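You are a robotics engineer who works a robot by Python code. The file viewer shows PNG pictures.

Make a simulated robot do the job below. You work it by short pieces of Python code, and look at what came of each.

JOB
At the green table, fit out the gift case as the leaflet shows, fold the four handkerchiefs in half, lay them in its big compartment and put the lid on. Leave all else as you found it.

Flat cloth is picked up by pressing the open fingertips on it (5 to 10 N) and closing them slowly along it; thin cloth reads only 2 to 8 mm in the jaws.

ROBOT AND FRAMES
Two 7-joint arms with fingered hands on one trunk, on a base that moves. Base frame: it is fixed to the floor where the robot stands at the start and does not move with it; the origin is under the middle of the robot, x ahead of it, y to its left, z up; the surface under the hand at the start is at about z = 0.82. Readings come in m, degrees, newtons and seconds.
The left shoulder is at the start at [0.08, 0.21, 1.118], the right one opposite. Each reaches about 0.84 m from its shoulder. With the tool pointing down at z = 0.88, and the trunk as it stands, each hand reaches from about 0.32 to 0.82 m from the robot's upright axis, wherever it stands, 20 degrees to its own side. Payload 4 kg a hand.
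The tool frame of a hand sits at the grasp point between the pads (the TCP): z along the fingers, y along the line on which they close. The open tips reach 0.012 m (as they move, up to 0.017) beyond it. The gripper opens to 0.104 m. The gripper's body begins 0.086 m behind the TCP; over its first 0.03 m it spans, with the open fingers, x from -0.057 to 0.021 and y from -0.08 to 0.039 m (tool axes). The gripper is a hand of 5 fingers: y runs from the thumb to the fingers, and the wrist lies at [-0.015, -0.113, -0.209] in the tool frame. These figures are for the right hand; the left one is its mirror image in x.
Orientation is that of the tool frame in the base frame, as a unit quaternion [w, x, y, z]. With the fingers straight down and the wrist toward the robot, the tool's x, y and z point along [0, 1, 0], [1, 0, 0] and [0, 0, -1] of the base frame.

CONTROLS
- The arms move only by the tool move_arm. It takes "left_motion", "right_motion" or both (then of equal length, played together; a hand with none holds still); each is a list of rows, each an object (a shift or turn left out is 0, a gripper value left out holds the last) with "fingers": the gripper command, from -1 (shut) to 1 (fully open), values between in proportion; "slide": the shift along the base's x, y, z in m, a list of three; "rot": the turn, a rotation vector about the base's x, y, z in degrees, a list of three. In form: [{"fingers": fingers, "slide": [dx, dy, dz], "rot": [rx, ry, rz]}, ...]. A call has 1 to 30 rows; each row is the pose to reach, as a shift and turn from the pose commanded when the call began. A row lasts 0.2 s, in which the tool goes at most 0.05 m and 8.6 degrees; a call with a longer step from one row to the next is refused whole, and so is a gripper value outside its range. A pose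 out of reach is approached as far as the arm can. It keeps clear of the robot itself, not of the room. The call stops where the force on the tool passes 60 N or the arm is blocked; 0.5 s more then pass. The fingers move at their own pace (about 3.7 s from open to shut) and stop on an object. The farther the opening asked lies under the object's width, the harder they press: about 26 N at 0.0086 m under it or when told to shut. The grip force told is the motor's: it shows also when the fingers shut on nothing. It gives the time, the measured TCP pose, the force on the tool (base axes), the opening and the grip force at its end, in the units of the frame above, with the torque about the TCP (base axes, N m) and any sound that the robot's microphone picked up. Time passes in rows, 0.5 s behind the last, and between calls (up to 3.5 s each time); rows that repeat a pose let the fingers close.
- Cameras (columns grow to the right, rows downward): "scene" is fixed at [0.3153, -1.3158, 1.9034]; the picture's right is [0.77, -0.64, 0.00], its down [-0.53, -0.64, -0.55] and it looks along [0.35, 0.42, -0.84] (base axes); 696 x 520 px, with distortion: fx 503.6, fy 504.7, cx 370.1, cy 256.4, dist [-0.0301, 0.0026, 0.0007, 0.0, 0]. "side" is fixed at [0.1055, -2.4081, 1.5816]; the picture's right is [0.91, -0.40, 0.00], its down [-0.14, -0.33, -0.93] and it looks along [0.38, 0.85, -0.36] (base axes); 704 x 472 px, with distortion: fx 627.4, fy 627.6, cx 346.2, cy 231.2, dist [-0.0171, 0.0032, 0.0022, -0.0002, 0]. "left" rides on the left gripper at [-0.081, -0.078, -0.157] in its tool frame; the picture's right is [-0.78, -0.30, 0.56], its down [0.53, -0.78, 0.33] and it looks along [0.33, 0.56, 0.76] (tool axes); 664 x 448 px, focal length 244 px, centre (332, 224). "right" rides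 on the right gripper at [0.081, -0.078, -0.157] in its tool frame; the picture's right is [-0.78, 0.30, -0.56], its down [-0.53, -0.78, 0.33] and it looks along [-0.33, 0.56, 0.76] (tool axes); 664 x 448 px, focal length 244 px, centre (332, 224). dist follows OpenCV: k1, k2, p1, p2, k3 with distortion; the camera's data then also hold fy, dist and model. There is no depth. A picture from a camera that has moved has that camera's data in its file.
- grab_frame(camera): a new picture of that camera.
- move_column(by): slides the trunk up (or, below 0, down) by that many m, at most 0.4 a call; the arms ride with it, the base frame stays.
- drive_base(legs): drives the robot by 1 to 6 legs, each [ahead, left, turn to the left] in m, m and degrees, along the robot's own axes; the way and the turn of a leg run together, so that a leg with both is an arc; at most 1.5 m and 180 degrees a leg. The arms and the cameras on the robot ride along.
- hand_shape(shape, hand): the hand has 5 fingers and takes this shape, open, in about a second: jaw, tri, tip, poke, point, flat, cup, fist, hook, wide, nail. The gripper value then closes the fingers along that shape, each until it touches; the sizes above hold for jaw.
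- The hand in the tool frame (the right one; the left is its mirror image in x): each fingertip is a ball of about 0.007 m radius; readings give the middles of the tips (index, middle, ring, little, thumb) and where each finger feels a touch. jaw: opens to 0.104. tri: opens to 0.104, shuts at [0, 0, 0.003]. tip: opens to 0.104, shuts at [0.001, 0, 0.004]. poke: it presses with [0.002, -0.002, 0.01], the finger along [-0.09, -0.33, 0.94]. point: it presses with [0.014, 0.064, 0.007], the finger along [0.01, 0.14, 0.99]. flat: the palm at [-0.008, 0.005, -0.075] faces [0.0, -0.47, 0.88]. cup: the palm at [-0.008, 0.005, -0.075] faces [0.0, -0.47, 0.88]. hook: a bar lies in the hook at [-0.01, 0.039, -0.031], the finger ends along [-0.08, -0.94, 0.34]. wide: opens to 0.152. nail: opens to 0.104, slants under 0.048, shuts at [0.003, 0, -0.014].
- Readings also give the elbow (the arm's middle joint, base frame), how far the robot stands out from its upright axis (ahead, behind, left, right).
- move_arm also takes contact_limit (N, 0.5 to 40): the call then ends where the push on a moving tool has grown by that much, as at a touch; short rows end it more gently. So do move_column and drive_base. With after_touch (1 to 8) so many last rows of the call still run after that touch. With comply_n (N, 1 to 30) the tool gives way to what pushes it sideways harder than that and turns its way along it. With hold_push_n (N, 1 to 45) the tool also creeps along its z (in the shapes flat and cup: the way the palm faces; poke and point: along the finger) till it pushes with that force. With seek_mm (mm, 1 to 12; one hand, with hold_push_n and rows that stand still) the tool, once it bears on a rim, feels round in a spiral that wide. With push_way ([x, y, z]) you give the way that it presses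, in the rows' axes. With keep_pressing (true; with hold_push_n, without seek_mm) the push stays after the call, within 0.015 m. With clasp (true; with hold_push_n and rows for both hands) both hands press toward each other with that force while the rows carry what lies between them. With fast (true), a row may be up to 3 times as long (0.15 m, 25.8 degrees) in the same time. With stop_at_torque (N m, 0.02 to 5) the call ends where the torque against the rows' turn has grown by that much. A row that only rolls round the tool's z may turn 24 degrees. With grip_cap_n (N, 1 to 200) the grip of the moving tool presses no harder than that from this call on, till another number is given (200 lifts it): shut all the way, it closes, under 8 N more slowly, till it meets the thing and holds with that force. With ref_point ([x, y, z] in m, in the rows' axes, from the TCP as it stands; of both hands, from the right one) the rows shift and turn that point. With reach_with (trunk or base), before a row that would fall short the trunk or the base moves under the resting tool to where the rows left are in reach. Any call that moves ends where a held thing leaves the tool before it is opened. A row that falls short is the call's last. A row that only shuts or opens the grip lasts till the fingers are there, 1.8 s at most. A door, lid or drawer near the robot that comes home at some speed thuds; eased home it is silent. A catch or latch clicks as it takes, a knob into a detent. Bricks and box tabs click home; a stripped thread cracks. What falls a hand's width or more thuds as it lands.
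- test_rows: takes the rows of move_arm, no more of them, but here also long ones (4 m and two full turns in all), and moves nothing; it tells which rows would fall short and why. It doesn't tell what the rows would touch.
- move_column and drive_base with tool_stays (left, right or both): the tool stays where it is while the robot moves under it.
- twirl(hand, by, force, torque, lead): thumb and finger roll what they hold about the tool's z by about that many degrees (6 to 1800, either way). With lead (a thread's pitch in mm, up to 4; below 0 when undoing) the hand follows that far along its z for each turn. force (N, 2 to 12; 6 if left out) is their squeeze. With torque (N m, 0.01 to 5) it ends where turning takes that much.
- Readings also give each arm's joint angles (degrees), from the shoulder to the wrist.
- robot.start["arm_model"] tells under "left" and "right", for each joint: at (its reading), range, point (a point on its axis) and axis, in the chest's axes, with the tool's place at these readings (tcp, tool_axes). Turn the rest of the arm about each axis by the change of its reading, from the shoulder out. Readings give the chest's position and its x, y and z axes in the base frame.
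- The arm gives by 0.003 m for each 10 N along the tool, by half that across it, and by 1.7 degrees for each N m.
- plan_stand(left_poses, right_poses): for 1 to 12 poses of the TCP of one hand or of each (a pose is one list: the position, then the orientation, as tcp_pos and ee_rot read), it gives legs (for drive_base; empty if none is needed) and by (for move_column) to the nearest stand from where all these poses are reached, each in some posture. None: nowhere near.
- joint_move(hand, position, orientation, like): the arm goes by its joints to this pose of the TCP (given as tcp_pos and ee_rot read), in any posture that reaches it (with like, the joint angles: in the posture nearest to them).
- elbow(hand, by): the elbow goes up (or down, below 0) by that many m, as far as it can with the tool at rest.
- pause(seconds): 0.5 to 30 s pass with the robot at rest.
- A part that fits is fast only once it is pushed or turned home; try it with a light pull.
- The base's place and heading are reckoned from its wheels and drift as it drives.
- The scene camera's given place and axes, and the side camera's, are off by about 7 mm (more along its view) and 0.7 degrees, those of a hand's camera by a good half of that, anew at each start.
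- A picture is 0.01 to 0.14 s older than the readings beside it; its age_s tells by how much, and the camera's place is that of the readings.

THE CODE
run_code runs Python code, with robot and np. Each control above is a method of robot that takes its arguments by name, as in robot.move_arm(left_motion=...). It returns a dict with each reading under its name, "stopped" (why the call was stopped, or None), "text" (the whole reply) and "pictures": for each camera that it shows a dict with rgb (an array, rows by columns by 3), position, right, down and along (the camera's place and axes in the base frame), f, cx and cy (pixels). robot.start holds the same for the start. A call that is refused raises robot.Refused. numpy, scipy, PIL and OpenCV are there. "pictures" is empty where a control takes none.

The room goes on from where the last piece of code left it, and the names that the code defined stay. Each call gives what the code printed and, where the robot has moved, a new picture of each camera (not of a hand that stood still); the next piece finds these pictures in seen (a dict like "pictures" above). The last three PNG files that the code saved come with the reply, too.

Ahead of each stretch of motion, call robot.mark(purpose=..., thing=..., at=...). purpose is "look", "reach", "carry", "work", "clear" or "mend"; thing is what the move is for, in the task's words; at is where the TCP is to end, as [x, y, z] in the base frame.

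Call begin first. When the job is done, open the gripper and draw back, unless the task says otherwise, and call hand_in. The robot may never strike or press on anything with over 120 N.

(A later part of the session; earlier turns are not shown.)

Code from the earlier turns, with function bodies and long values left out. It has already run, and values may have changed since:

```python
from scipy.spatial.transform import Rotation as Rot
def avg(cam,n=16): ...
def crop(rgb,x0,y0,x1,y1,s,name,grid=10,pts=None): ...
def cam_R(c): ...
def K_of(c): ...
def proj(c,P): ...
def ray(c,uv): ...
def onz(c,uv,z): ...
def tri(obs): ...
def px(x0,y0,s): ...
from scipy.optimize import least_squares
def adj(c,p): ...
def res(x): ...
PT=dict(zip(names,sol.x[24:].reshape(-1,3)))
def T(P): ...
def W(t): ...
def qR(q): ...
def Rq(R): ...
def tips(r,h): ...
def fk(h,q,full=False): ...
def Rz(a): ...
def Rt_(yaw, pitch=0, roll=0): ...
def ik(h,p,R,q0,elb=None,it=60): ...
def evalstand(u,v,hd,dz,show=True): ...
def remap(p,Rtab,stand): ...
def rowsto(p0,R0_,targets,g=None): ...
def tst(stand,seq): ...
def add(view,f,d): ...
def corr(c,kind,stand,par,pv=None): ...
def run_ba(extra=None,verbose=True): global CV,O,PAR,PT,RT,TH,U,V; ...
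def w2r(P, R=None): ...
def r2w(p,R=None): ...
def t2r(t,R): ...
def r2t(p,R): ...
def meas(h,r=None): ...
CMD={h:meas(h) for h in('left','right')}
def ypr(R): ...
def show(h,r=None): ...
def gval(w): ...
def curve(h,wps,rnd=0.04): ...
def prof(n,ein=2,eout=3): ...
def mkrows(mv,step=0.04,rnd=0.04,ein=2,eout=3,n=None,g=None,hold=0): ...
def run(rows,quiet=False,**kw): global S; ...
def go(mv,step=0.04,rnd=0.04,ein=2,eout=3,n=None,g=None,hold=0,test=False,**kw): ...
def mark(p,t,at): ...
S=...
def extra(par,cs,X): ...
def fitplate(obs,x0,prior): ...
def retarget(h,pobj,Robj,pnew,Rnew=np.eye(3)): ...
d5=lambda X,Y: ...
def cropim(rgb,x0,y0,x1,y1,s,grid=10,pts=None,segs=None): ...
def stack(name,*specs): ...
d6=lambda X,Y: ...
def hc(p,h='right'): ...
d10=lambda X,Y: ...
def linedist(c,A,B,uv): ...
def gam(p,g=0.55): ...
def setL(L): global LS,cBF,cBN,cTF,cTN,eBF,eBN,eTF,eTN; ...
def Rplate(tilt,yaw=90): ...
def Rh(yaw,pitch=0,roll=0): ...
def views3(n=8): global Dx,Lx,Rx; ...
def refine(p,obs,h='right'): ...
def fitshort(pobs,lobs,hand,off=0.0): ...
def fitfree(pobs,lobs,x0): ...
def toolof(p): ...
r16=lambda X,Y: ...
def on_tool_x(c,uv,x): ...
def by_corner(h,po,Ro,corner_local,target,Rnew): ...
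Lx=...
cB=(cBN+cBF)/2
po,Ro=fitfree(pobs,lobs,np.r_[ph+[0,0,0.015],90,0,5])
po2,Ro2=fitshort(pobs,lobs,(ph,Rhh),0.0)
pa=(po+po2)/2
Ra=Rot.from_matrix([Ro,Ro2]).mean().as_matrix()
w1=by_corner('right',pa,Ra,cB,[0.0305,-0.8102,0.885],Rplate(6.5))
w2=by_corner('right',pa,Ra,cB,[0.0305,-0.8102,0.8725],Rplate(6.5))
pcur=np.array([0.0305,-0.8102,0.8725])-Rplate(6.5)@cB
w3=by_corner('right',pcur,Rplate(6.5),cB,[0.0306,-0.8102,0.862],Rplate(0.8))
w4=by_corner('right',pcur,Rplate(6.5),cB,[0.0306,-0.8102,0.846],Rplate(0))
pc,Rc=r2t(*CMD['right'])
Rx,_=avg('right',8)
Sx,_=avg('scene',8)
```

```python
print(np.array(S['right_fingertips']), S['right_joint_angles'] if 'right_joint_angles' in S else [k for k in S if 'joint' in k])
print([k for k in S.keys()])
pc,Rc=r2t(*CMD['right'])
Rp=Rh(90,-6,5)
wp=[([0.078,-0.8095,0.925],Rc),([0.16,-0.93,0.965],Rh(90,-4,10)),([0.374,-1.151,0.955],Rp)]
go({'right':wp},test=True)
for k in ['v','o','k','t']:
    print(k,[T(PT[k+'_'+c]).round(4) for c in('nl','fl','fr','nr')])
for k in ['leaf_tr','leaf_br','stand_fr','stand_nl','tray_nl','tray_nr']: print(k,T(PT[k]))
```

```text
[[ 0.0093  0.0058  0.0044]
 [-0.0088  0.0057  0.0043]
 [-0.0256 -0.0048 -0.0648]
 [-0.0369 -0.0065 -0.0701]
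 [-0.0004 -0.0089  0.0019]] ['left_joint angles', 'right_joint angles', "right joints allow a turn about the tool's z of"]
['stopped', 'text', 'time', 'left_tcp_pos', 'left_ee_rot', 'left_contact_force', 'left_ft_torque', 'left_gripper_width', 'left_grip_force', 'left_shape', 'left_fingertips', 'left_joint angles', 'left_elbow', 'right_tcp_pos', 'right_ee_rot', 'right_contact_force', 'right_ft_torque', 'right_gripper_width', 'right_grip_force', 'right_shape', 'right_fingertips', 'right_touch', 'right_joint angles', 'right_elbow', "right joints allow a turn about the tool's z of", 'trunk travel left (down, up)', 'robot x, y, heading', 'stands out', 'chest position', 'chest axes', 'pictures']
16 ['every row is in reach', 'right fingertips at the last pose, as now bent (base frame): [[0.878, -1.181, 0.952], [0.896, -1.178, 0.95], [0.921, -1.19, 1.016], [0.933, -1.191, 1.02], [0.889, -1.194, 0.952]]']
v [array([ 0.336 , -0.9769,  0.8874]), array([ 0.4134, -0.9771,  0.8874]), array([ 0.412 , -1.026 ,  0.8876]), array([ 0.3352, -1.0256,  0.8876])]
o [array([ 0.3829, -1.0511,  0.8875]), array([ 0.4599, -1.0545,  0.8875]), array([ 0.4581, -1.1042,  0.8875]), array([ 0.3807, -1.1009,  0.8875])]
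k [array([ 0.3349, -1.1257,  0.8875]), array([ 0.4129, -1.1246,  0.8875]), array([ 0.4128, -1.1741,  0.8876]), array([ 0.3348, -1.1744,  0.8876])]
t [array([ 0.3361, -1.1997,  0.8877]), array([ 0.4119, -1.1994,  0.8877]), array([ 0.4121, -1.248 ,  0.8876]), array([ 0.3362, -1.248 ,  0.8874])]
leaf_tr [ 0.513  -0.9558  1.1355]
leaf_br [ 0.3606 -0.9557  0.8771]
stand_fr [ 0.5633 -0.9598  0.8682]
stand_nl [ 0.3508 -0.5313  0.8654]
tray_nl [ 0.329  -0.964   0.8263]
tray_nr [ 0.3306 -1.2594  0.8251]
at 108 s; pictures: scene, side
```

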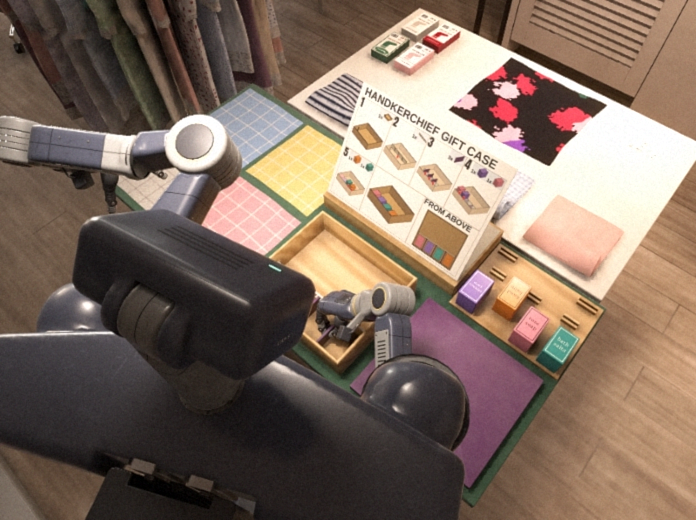

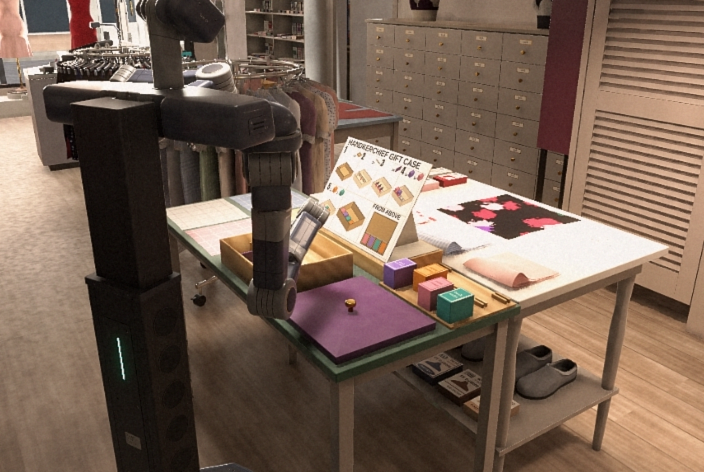

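```python
mark('clear','short divider',[0.078,-0.8095,0.925])
run({'right_motion':[{'fingers':gval(0.02)}]})
mark('reach','pink carton (rose soap)',[0.374,-1.151,0.94])
wp=[([0.078,-0.8095,0.925],Rc),([0.16,-0.93,0.965],Rh(90,-4,10)),([0.36,-1.14,0.965],Rp),([0.374,-1.151,0.94],Rp)]
r=go({'right':wp},g=(3,gval(0.062)))
print(S['right_elbow'],S['right_joint angles'],np.array(S['right_fingertips']))
views3()
crop(Rx,150,60,550,448,3,'a.png',grid=20); crop(Lx,0,0,664,448,2,'b.png',grid=50)
```

```text
right tcp [ 0.0774 -0.8101  0.8542] yaw,aboutV,aboutU [90.63 -1.07 14.9 ] cmd [ 0.078  -0.8095  0.8545] [90.76 -1.45 14.11] F [ 0.6 -0.1 -2. ] M [0.17 0.37 0.24] w 0.0204 grip 0.1
t 109.3 rows 1 stopped: None ["right joints allow a turn about the tool's z of: [240.0, -170.0]"]
right tcp [ 0.3741 -1.1515  0.9396] yaw,aboutV,aboutU [89.85 -5.86  5.64] cmd [ 0.374 -1.151  0.94 ] [90. -6.  5.] F [ 1.8 -0.7 -1.9] M [0.16 0.37 0.32] w 0.0604 grip 0.0
t 113.9 rows 16 stopped: None ["right joints allow a turn about the tool's z of: [150.0, -80.0]"]
[0.65, -1.354, 1.075] [66.5, 55.0, -45.4, 55.3, 79.9, -102.8, -83.4] [[ 0.0096  0.0379  0.0045]
 [-0.0087  0.0373  0.0039]
 [-0.0257 -0.0071 -0.0554]
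 [-0.0361 -0.0082 -0.0625]
 [-0.0002 -0.0395  0.0035]]
at 114 s; pictures: scene, right, side, a.png, b.png
```

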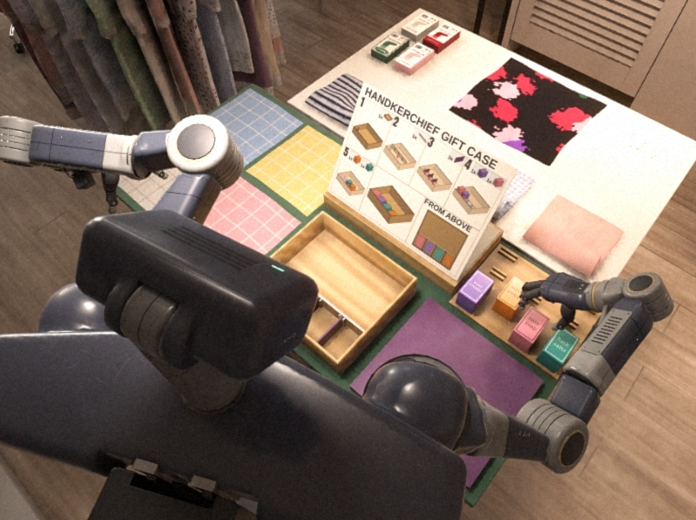

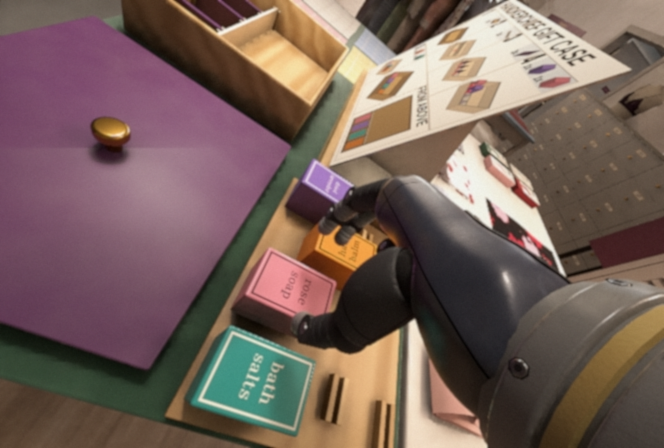

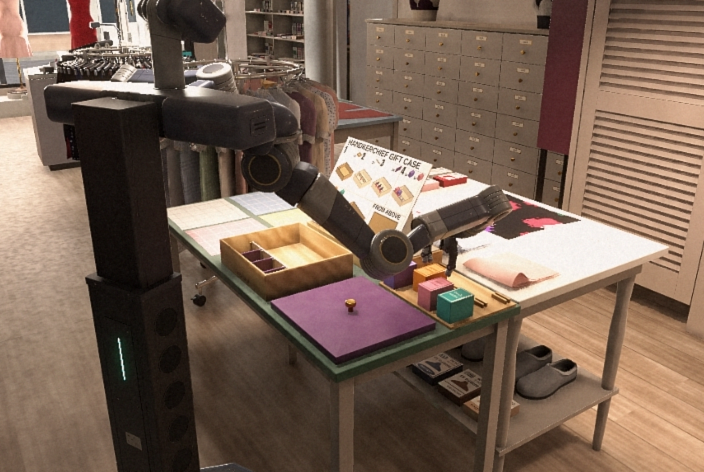

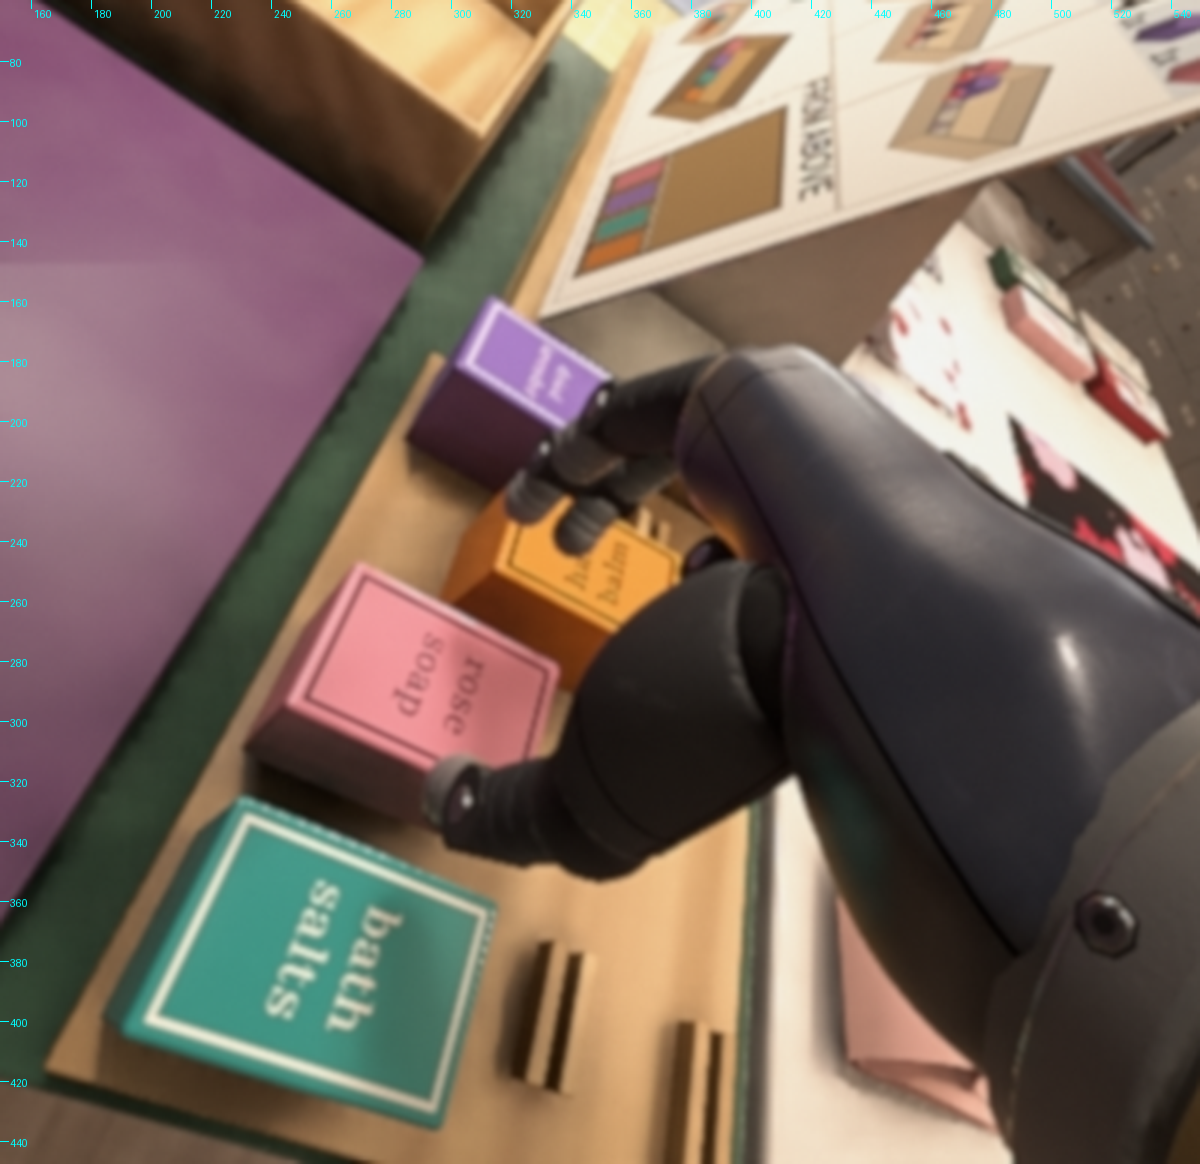

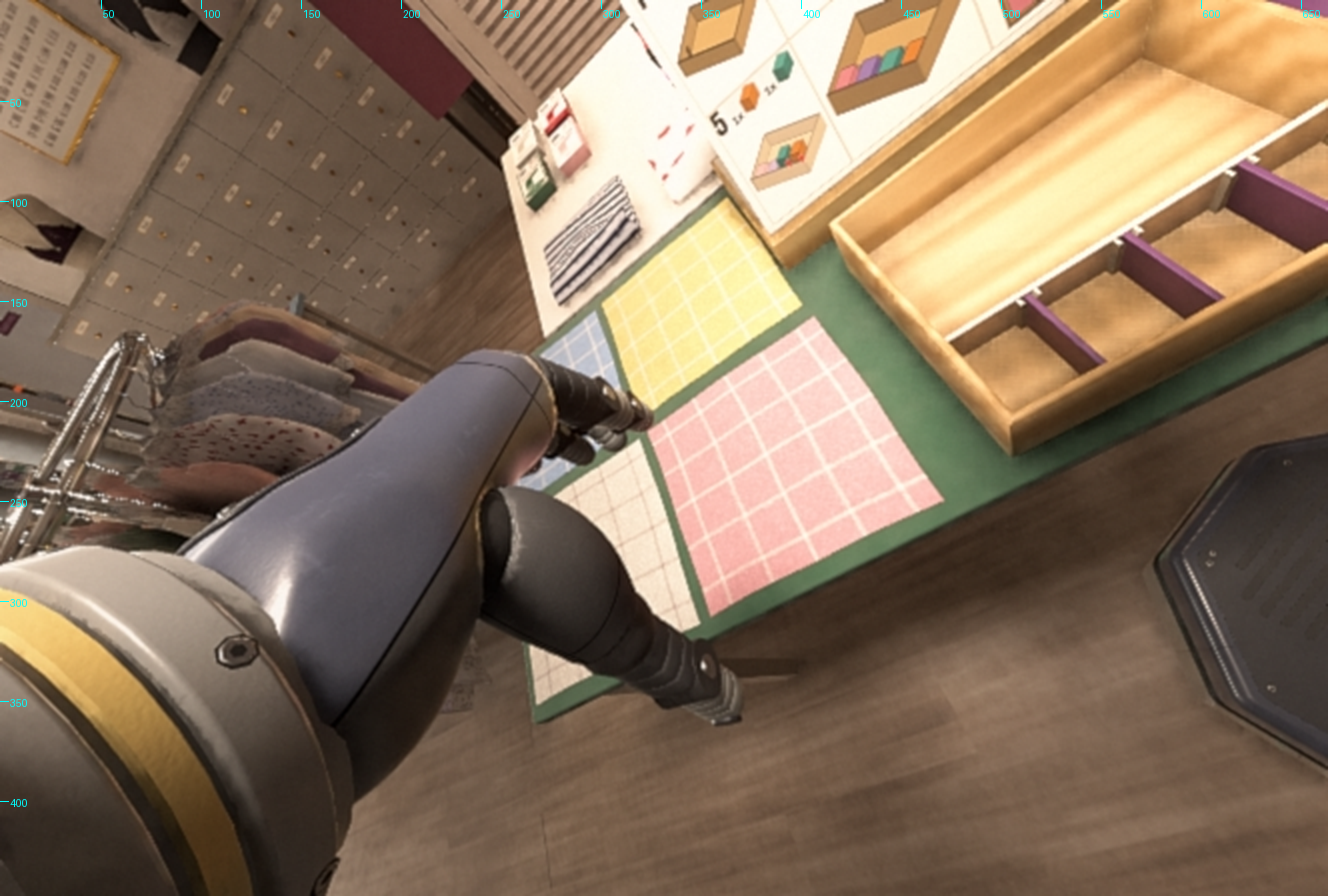

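```python
cr=hc(Rx,'right')
keys=[k+'_'+c for k in 'vokt' for c in('nl','fl','fr','nr')]+['leaf_br','lid_fl','case_fr','tray_nl','tray_nr','lid_fr']
pts=[proj(cr,PT[k])[0] for k in keys]
for k,p in zip(keys,pts): print(k,p.round(1))
crop(Rx,180,230,350,448,6,'a.png',grid=10,pts=pts); crop(Rx,270,90,400,280,6,'b.png',grid=10,pts=pts)
```

```text
v_nl [314.1 158.4]
v_fl [360.3 189.7]
v_fr [353.5 213.6]
v_nr [302.2 180.7]
o_nl [330. 216.]
o_fl [379.8 248.8]
o_fr [373.7 283.2]
o_nr [316.9 248.6]
k_nl [268.5 246.7]
k_fl [336.9 281.7]
k_fr [324.6 330.4]
k_nr [244.5 294.2]
t_nl [230.3 325.9]
t_fl [316.  360.7]
t_fr [296.9 436.1]
t_nr [191.5 403.7]
leaf_br [329.4 164.6]
lid_fl [290.9 146.1]
case_fr [311.4 105.2]
tray_nl [294.3 177.3]
tray_nr [167.5 413.8]
lid_fr [146.2 368.8]
at 114 s; pictures: a.png, b.png
```

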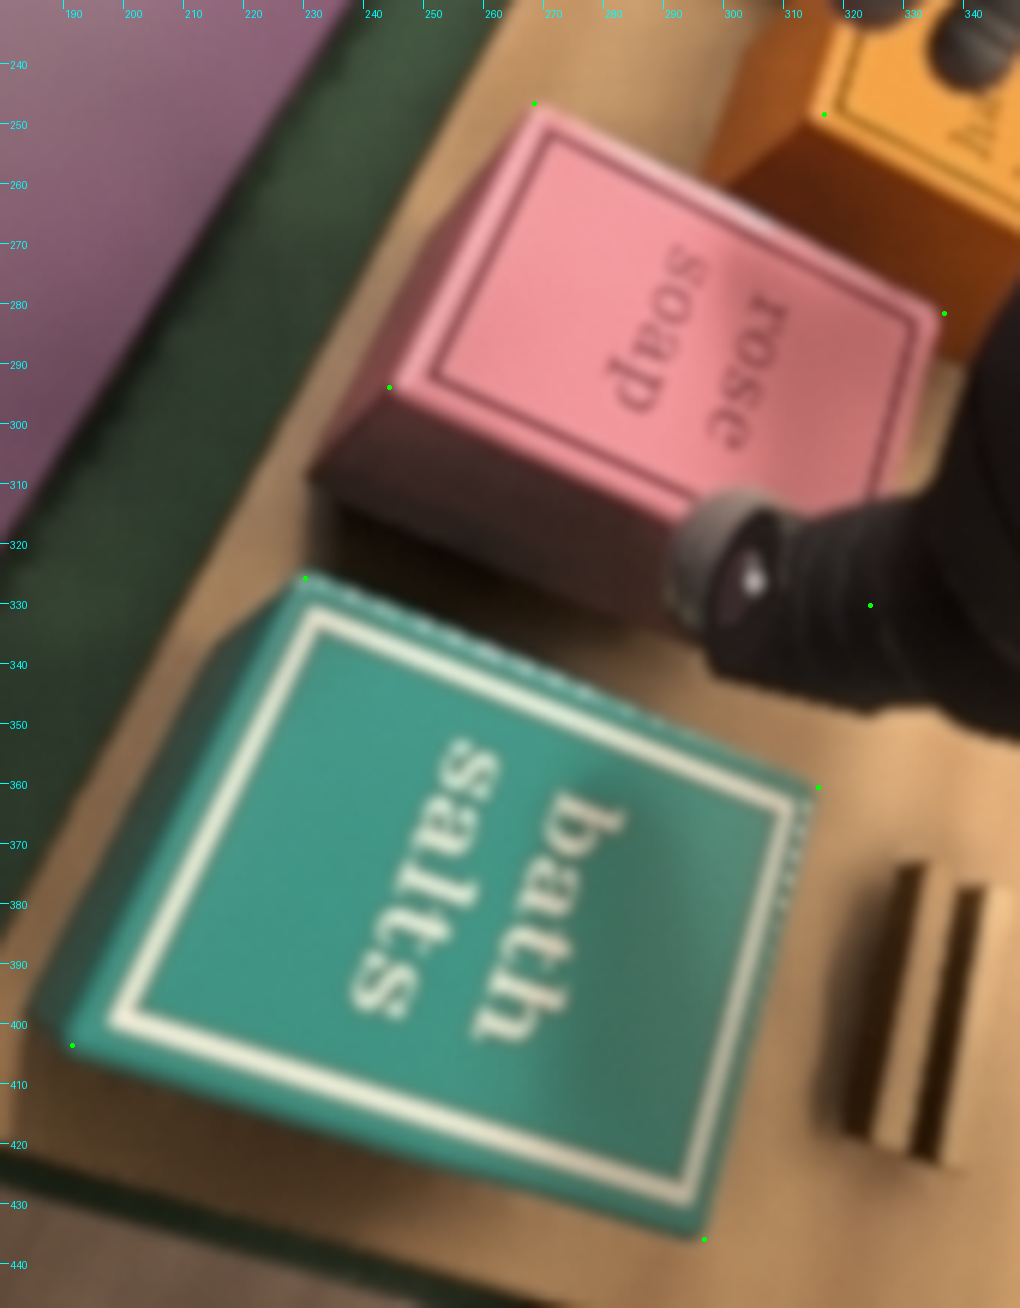

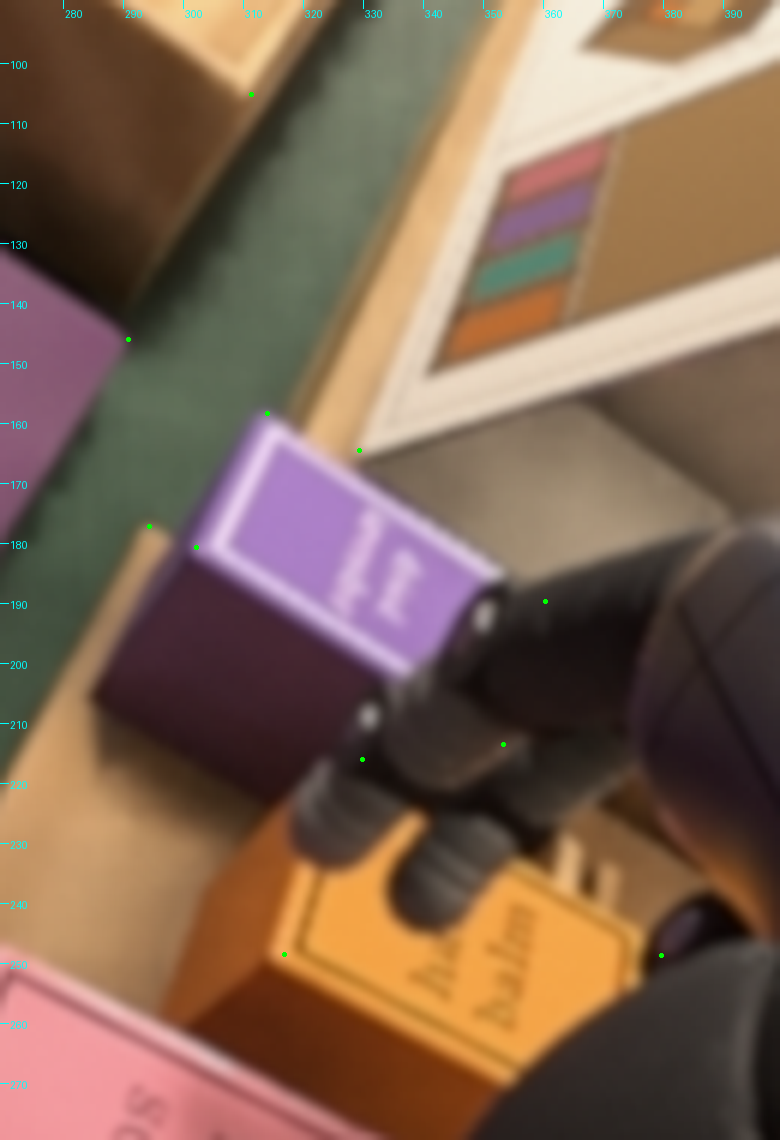

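```python
a=px(180,230,6); b=px(270,90,6)
for n,uv,z in [('k_nl',a(537,100),.8875),('k_fl',a(945,316),.8875),('k_nr',a(392,392),.8875),('k_bnr',a(305,478),.826),('t_nl',a(302,568),.8875),('t_fl',a(818,787),.8875),('t_fr',a(698,1242),.8875),('t_nr',a(60,1038),.8875),('o_nr',b(272,953),.8875),('v_nl',b(260,408),.8875),('v_nr',b(190,543),.8875),('v_bnr',b(90,695),.826),('leaf',b(355,460),.877)]:
    print(n,T(onz(cr,uv,z)))
Rg=Rh(90.4,-1,2); pg=[0.374,-1.1500,0.8838]
mark('reach','pink carton (rose soap)',pg)
r=go({'right':[([0.374,-1.150,0.905],Rg),(pg,Rg)]},step=0.02,rnd=0.01,ein=1,eout=3,g=gval(0.058))
r=run({'right_motion':[{'fingers':gval(0.044)},{'fingers':-1}]},grip_cap_n=10)
print(np.array(S['right_fingertips']))
Rx,_=avg('right',8); crop(Rx,200,130,450,400,4,'a.png',grid=20)
```

```text
k_nl [ 0.335  -1.125   0.8875]
k_fl [ 0.4131 -1.125   0.8875]
k_nr [ 0.3353 -1.1748  0.8875]
k_bnr [ 0.3359 -1.173   0.826 ]
t_nl [ 0.3352 -1.1987  0.8875]
t_fl [ 0.4118 -1.1993  0.8875]
t_fr [ 0.4113 -1.2484  0.8875]
t_nr [ 0.3348 -1.2478  0.8875]
o_nr [ 0.3785 -1.1019  0.8875]
v_nl [ 0.3339 -0.9769  0.8875]
v_nr [ 0.3337 -1.0254  0.8875]
v_bnr [ 0.3355 -1.0218  0.826 ]
leaf [ 0.3605 -0.9596  0.877 ]
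right tcp [ 0.3735 -1.1505  0.8859] yaw,aboutV,aboutU [90.43 -1.35  2.3 ] cmd [ 0.374  -1.15    0.8838] [90.4 -1.   2. ] F [-0.9 -0.5  6.1] M [ 0.15 -0.03  0.1 ] w 0.0565 grip 0.1
t 115.4 rows 5 stopped: None ['right_touch: [-, [-0.0086, 0.0504, -0.0011], -, -, -]', "right joints allow a turn about the tool's z of: [180.0, -90.0]"]
right tcp [ 0.3734 -1.15    0.8847] yaw,aboutV,aboutU [90.44 -1.13  2.43] cmd [ 0.374  -1.15    0.8838] [90.4 -1.   2. ] F [-0.3  1.4  3.9] M [-0.02  0.02  0.04] w 0.0453 grip 10.1
t 116.9 rows 2 stopped: None ['right_touch: [[0.0076, 0.0254, 0.0041], [-0.008, 0.0252, 0.0029], -, -, [-0.0002, -0.0259, 0.0029]]', "right joints allow a turn about the tool's z of: [180.0, -90.0]"]
[[ 0.008   0.0307  0.0041]
 [-0.0082  0.0295  0.0026]
 [-0.0231 -0.007  -0.0622]
 [-0.0359 -0.0077 -0.0669]
 [ 0.0009 -0.03    0.0035]]
at 117 s; pictures: scene, right, side, a.png
```

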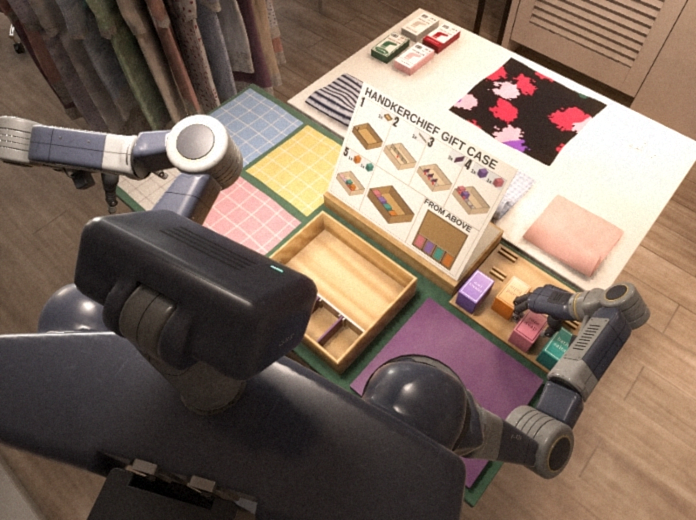

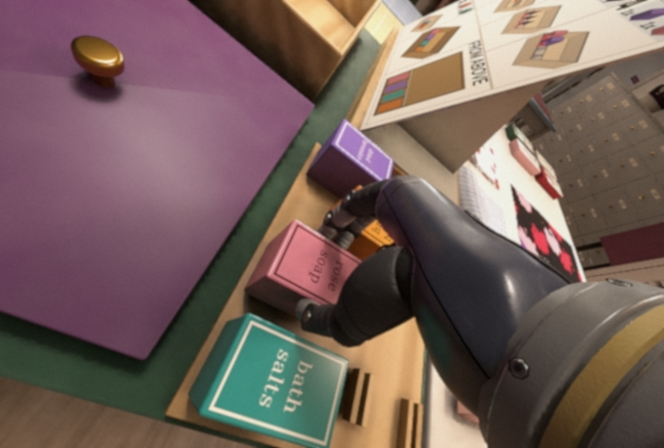

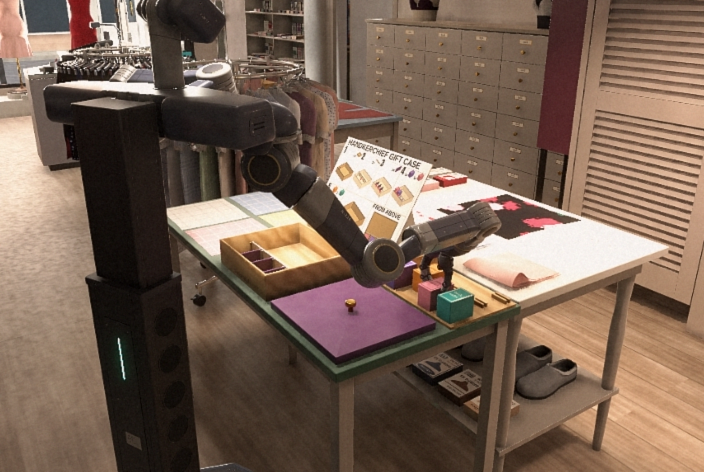

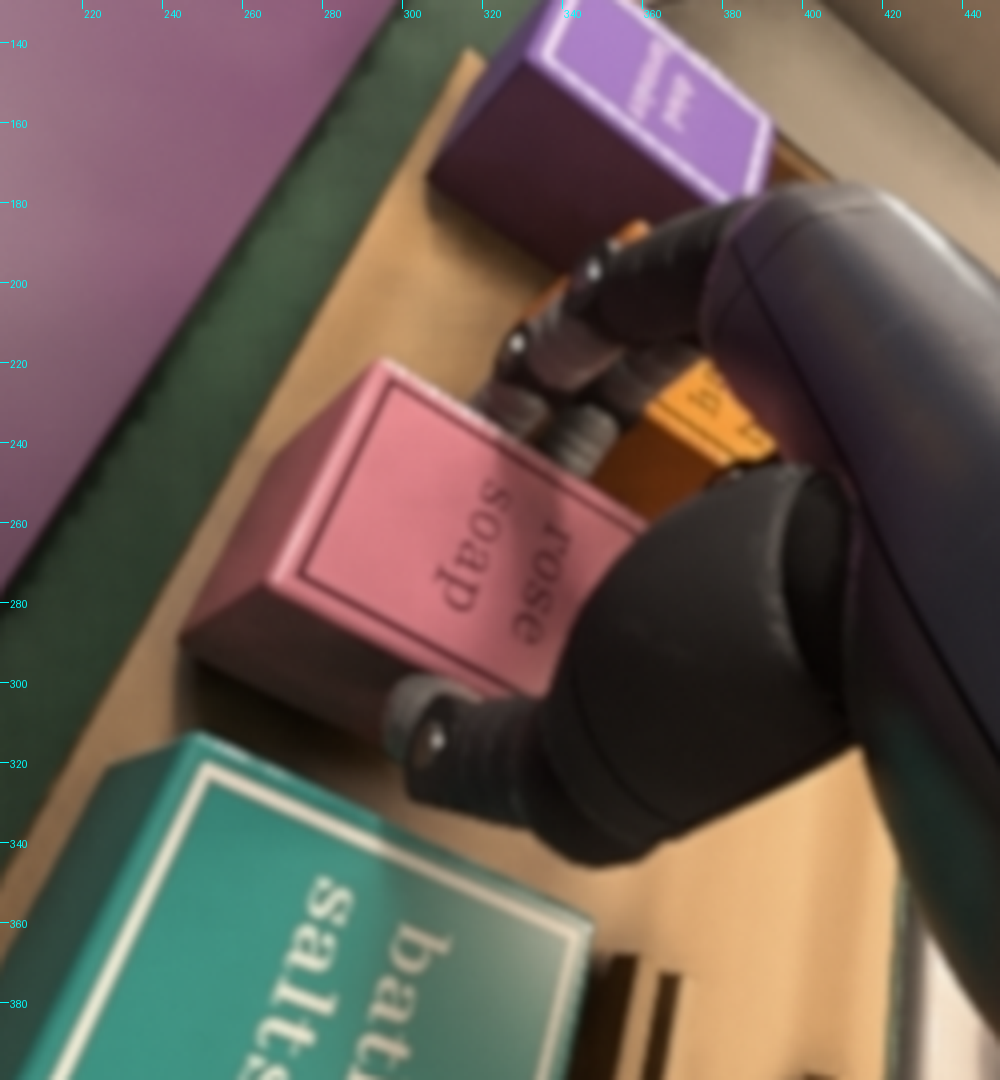

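```python
CL,CW,CH=0.078,0.049,0.0615
def Rbox(tilt,yaw=0): return Rot.from_euler('ZYX',[yaw,0,tilt],degrees=True).as_matrix()   # +tilt: top leans to -v (right)
pb=np.array([0.374,-1.150,0.826]); Rb=Rbox(0,0.1)
CMDg=r2t(*meas('right'))
def box_tcp(pn,Rn,hand=None,pbox=None,Rbx=None):
    ph_,Rh2=hand or CMDg; pbox=pb if pbox is None else pbox; Rbx=Rb if Rbx is None else Rbx
    dR=Rn@Rbx.T; return np.array(pn)+dR@(ph_-pbox),dR@Rh2
Rn=Rbox(10)
rb=np.array([0,-CW/2,0])
hov=box_tcp(np.array([0.075,-0.651,0.882])-Rn@rb,Rn); fin=box_tcp(np.array([0.075,-0.6445,0.836])-Rn@rb,Rn)
print(hov[0],ypr(hov[1]),fin[0])
Rc=r2t(*CMD['right'])[1]
wp=[([0.374,-1.150,0.965],Rc),([0.28,-1.05,0.99],Rc),([0.09,-0.68,0.99],hov[1]),([hov[0][0],hov[0][1]-0.004,0.975],hov[1]),hov]
go({'right':wp+[fin]},test=True)
```

```text
[ 0.0744 -0.6371  0.9441] [ 90.3432 -11.1275   2.3751] [ 0.0744 -0.6306  0.8981]
22 ['every row is in reach', 'right fingertips at the last pose, as now bent (base frame): [[0.495, -0.692, 0.9], [0.511, -0.689, 0.9], [0.538, -0.734, 0.956], [0.551, -0.734, 0.961], [0.513, -0.749, 0.889]]']
at 117 s; pictures: scene, side
```

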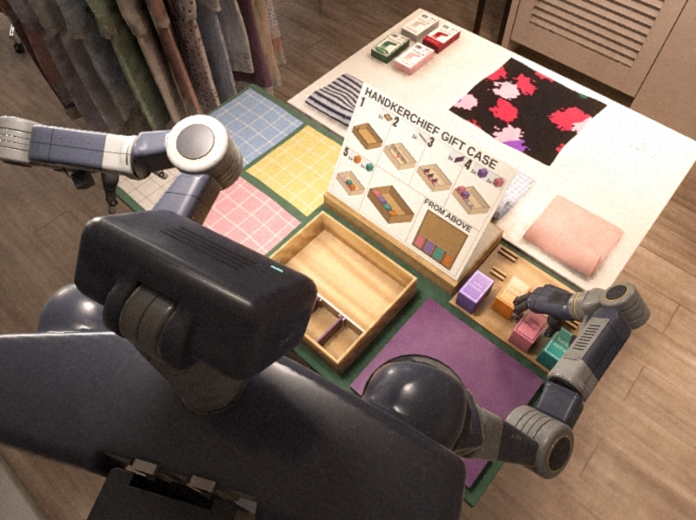

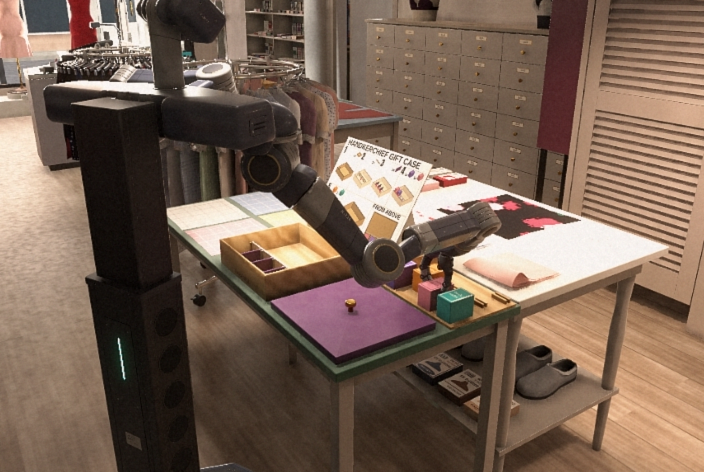

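```python
mark('carry','pink carton (rose soap)',hov[0])
r=go({'right':wp},step=0.04,rnd=0.04,ein=3,eout=4)
print(S['right_elbow'],S['right_joint angles'])
views3()
crop(Rx,200,130,450,400,4,'a.png',grid=20); crop(Lx,440,60,640,250,5,'b.png',grid=20)
```

```text
right tcp [ 0.0732 -0.6371  0.9439] yaw,aboutV,aboutU [ 90.13 -10.93   2.68] cmd [ 0.0744 -0.6371  0.9441] [ 90.34 -11.13   2.38] F [-1.8  1.3 -3.5] M [ 0.    0.01 -0.06] w 0.0449 grip 9.9
t 122.3 rows 21 stopped: None ['right_touch: [[0.0092, 0.0247, 0.0039], [-0.0089, 0.0241, 0.0028], -, -, [0.0003, -0.0254, 0.0027]]', "right joints allow a turn about the tool's z of: [110.0, -160.0]"]
[0.618, -1.147, 1.019] [6.1, 38.5, -63.8, 92.7, 37.6, -60.1, 1.4]
at 122 s; pictures: scene, right, side, a.png, b.png
```

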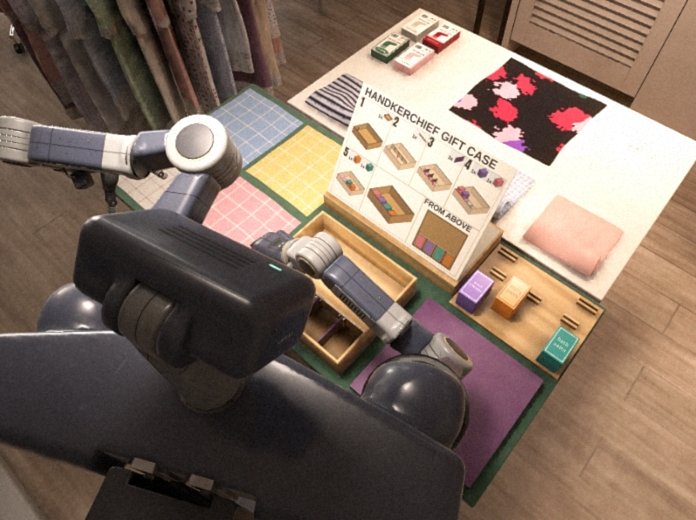

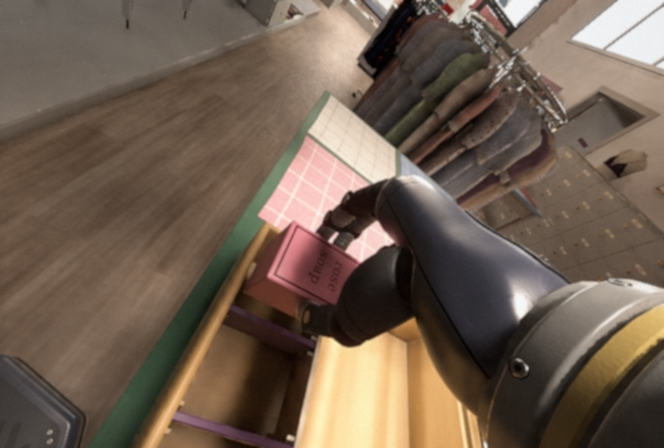

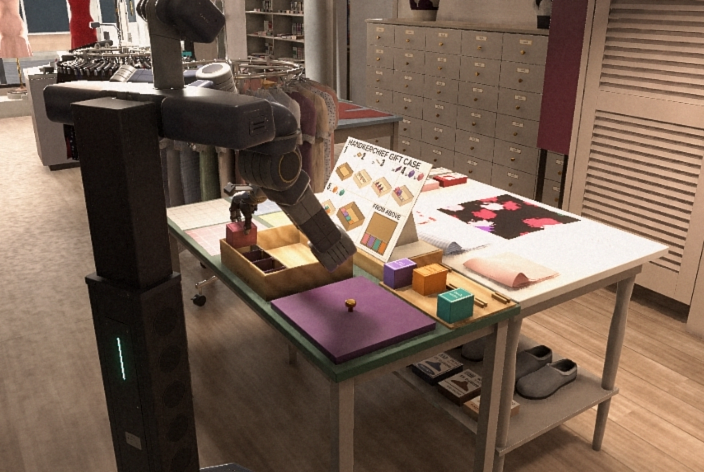

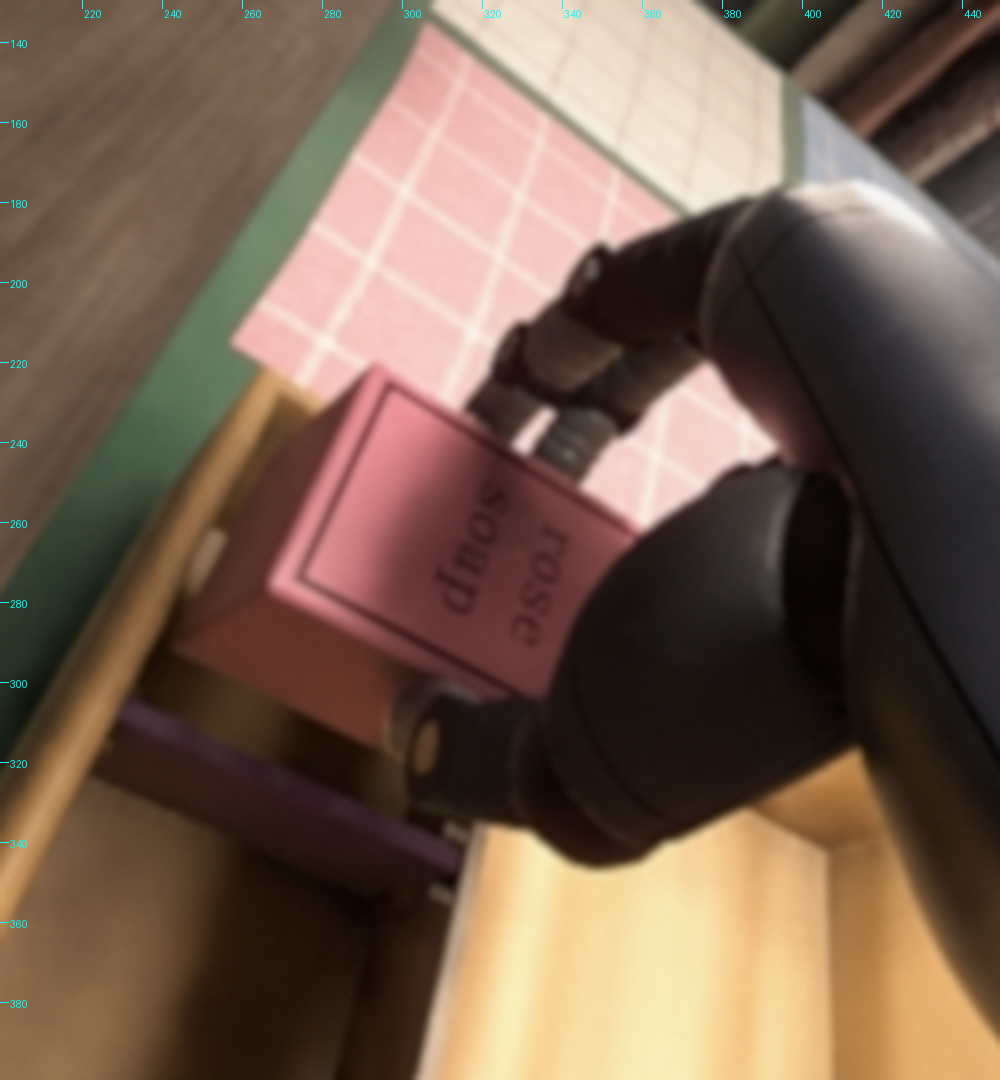

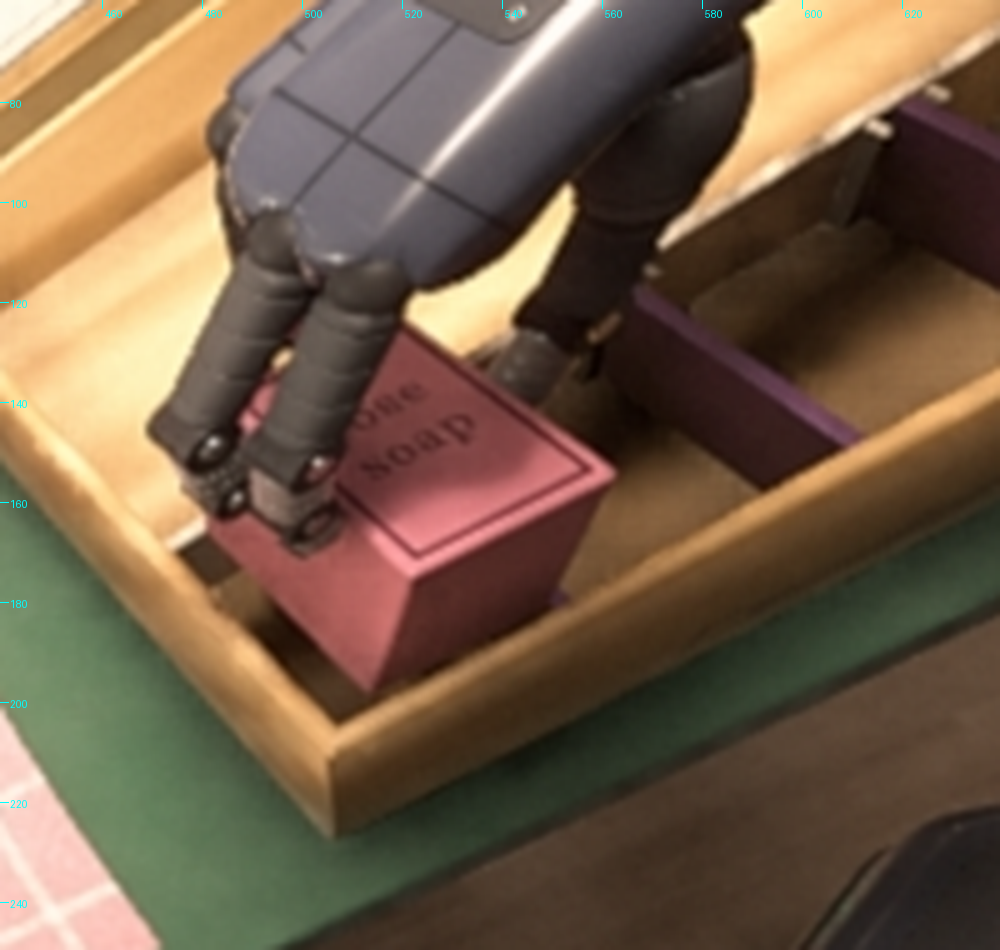

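```python
def bc(top,near,left): return np.array([(-1 if near else 1)*CL/2,(1 if left else -1)*CW/2,CH if top else 0])
def fitbox(pobs,lobs,x0,prior=None):
    def P(x,m): return W(x[:3]+Rot.from_euler('ZYX',x[3:6],degrees=True).apply(m))
    def res(x):
        r=[(proj(c,P(x,m))[0]-uv)/s for c,m,uv,s in pobs]+[[linedist(c,P(x,m1),P(x,m2),uv)/s] for c,m1,m2,uv,s in lobs]
        if prior is not None: r.append((x-x0)/prior)
        return np.concatenate(r)
    so=least_squares(res,x0,x_scale='jac'); x=so.x; cov=np.linalg.inv(so.jac.T@so.jac)
    print('fit',x,'\n sd',np.sqrt(np.diag(cov)),'\n res',so.fun.round(1)); Rp=Rot.from_euler('ZYX',x[3:6],degrees=True)
    for n,m in dict(bnl=bc(0,1,1),bnr=bc(0,1,0),bfl=bc(0,0,1),bfr=bc(0,0,0)).items(): print(n,x[:3]+Rp.apply(m))
    return x[:3],Rp.as_matrix()
a=px(200,130,4); b=px(440,60,5)
cr=hc(Rx); cl=CV['L13']
print('case_nl R',proj(cr,PT['case_nl'])[0],a(268,362),' L',proj(cl,PT['case_nl'])[0],b(333,757))
print('div',T(onz(cr,a(128,710),0.869)),T(onz(cr,a(450,855),0.869)),T(onz(cr,a(455,830),0.869)),T(onz(cr,a(440,893),0.869)))
pobs=[(cr,bc(1,1,1),a(373,363),.5),(cr,bc(1,1,0),a(268,585),.5),(cr,bc(0,1,0),a(170,648),.6),(cl,bc(1,1,1),b(412,577),.5),(cl,bc(1,1,0),b(617,474),.5),(cl,bc(0,1,1),b(370,690),.6)]
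lobs=[(cr,bc(1,1,1),bc(1,0,1),a(638,528),.5),(cr,bc(0,1,0),bc(0,0,0),a(375,750),.5),(cl,bc(1,1,0),bc(1,0,0),b(410,322),.5),(cl,bc(0,1,1),bc(0,0,1),b(210,532),.5)]
po,Ro=fitbox(pobs,lobs,np.r_[0.075,-0.627,0.886,0,0,10])
```

```text
case_nl R [266.2241 219.9892] (266.5, 220.0)  L [505.2766 210.6947] (506.1, 210.9)
div [ 0.0349 -0.6617  0.869 ] [ 0.1173 -0.6615  0.869 ] [ 0.117  -0.6558  0.869 ] [ 0.117  -0.6701  0.869 ]
fit [ 0.074  -0.6279  0.8846  0.0396  0.3749  9.25  ] 
 sd [0.0004 0.0003 0.0003 0.2732 0.3519 0.3554] 
 res [ 2.  -1.3 -1.1  1.4 -1.3  1.6 -0.5  0.1 -0.5  0.3 -0.8  2.9  1.6 -0.9 -1.4  1.2]
bnl [ 0.035  -0.6038  0.8888]
bnr [ 0.035  -0.6522  0.8809]
bfl [ 0.113  -0.6037  0.8883]
bfr [ 0.1129 -0.6521  0.8804]
at 122 s; pictures: none, as the robot has not moved
```

```python
ph,Rhh=r2t(*meas('right'))
for n,ur,ul in [('PIP',a(592,270),b(313,470)),('DIP',a(510,350),b(312,520)),('thumbIP',a(424,745),b(603,330))]:
    P=tri([(cr,ur),(cl,ul)])
    P=P[0] if isinstance(P,tuple) else P
    print(n,T(P),Rhh.T@(T(P)-ph),proj(cr,P)[0]-ur,proj(cl,P)[0]-ul)
print(np.array(S['right_fingertips']))
```

```text
PIP [ 0.0555 -0.6032  0.9881] [ 0.0193  0.0417 -0.0361] [-0.4564 -0.0877] [-0.1774 -0.2487]
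DIP [ 0.0565 -0.6038  0.9619] [ 0.0171  0.0362 -0.0106] [0.6113 0.1456] [0.2503 0.2719]
thumbIP [ 0.0648 -0.6793  0.9531] [ 0.0092 -0.0397 -0.0166] [0.0846 0.0291] [0.0191 0.0084]
[[ 0.0086  0.0299  0.0042]
 [-0.0087  0.0297  0.0045]
 [-0.0244 -0.0044 -0.0652]
 [-0.0374 -0.0057 -0.0704]
 [ 0.0009 -0.03    0.0035]]
at 122 s; pictures: none, as the robot has not moved
```

```python
Rn=Rbox(9.5)
w1=by_corner('right',po,Ro,rb,[0.0750,-0.6505,0.869],Rn)
w2=by_corner('right',po,Ro,rb,[0.0750,-0.6455,0.8360],Rn)
print(w1[0],w2[0],ypr(w2[1]))
mark('carry','pink carton (rose soap)',w2[0])
r=go({'right':[w1,w2]},step=0.012,rnd=0.005,ein=1,eout=2,contact_limit=10)
views3()
stack('a.png',(Rx,200,170,400,370,4),(Lx,460,90,620,240,5))
```

```text
[ 0.075  -0.6358  0.9324] [ 0.075  -0.6308  0.8994] [ 90.3776 -11.3752   1.9914]
right tcp [ 0.0741 -0.6312  0.8996] yaw,aboutV,aboutU [ 90.15 -11.14   2.43] cmd [ 0.075  -0.6308  0.8994] [ 90.38 -11.38   1.99] F [ 2.  -2.5 -1.4] M [0.17 0.18 0.16] w 0.0453 grip 10.4
t 124.6 rows 6 stopped: None ['right_touch: [[0.0073, 0.0248, 0.0039], [-0.0076, 0.0251, 0.0032], -, -, [0.0005, -0.0252, 0.0034]]', "right joints allow a turn about the tool's z of: [190.0, -150.0]"]
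at 125 s; pictures: scene, right, side, a.png
```

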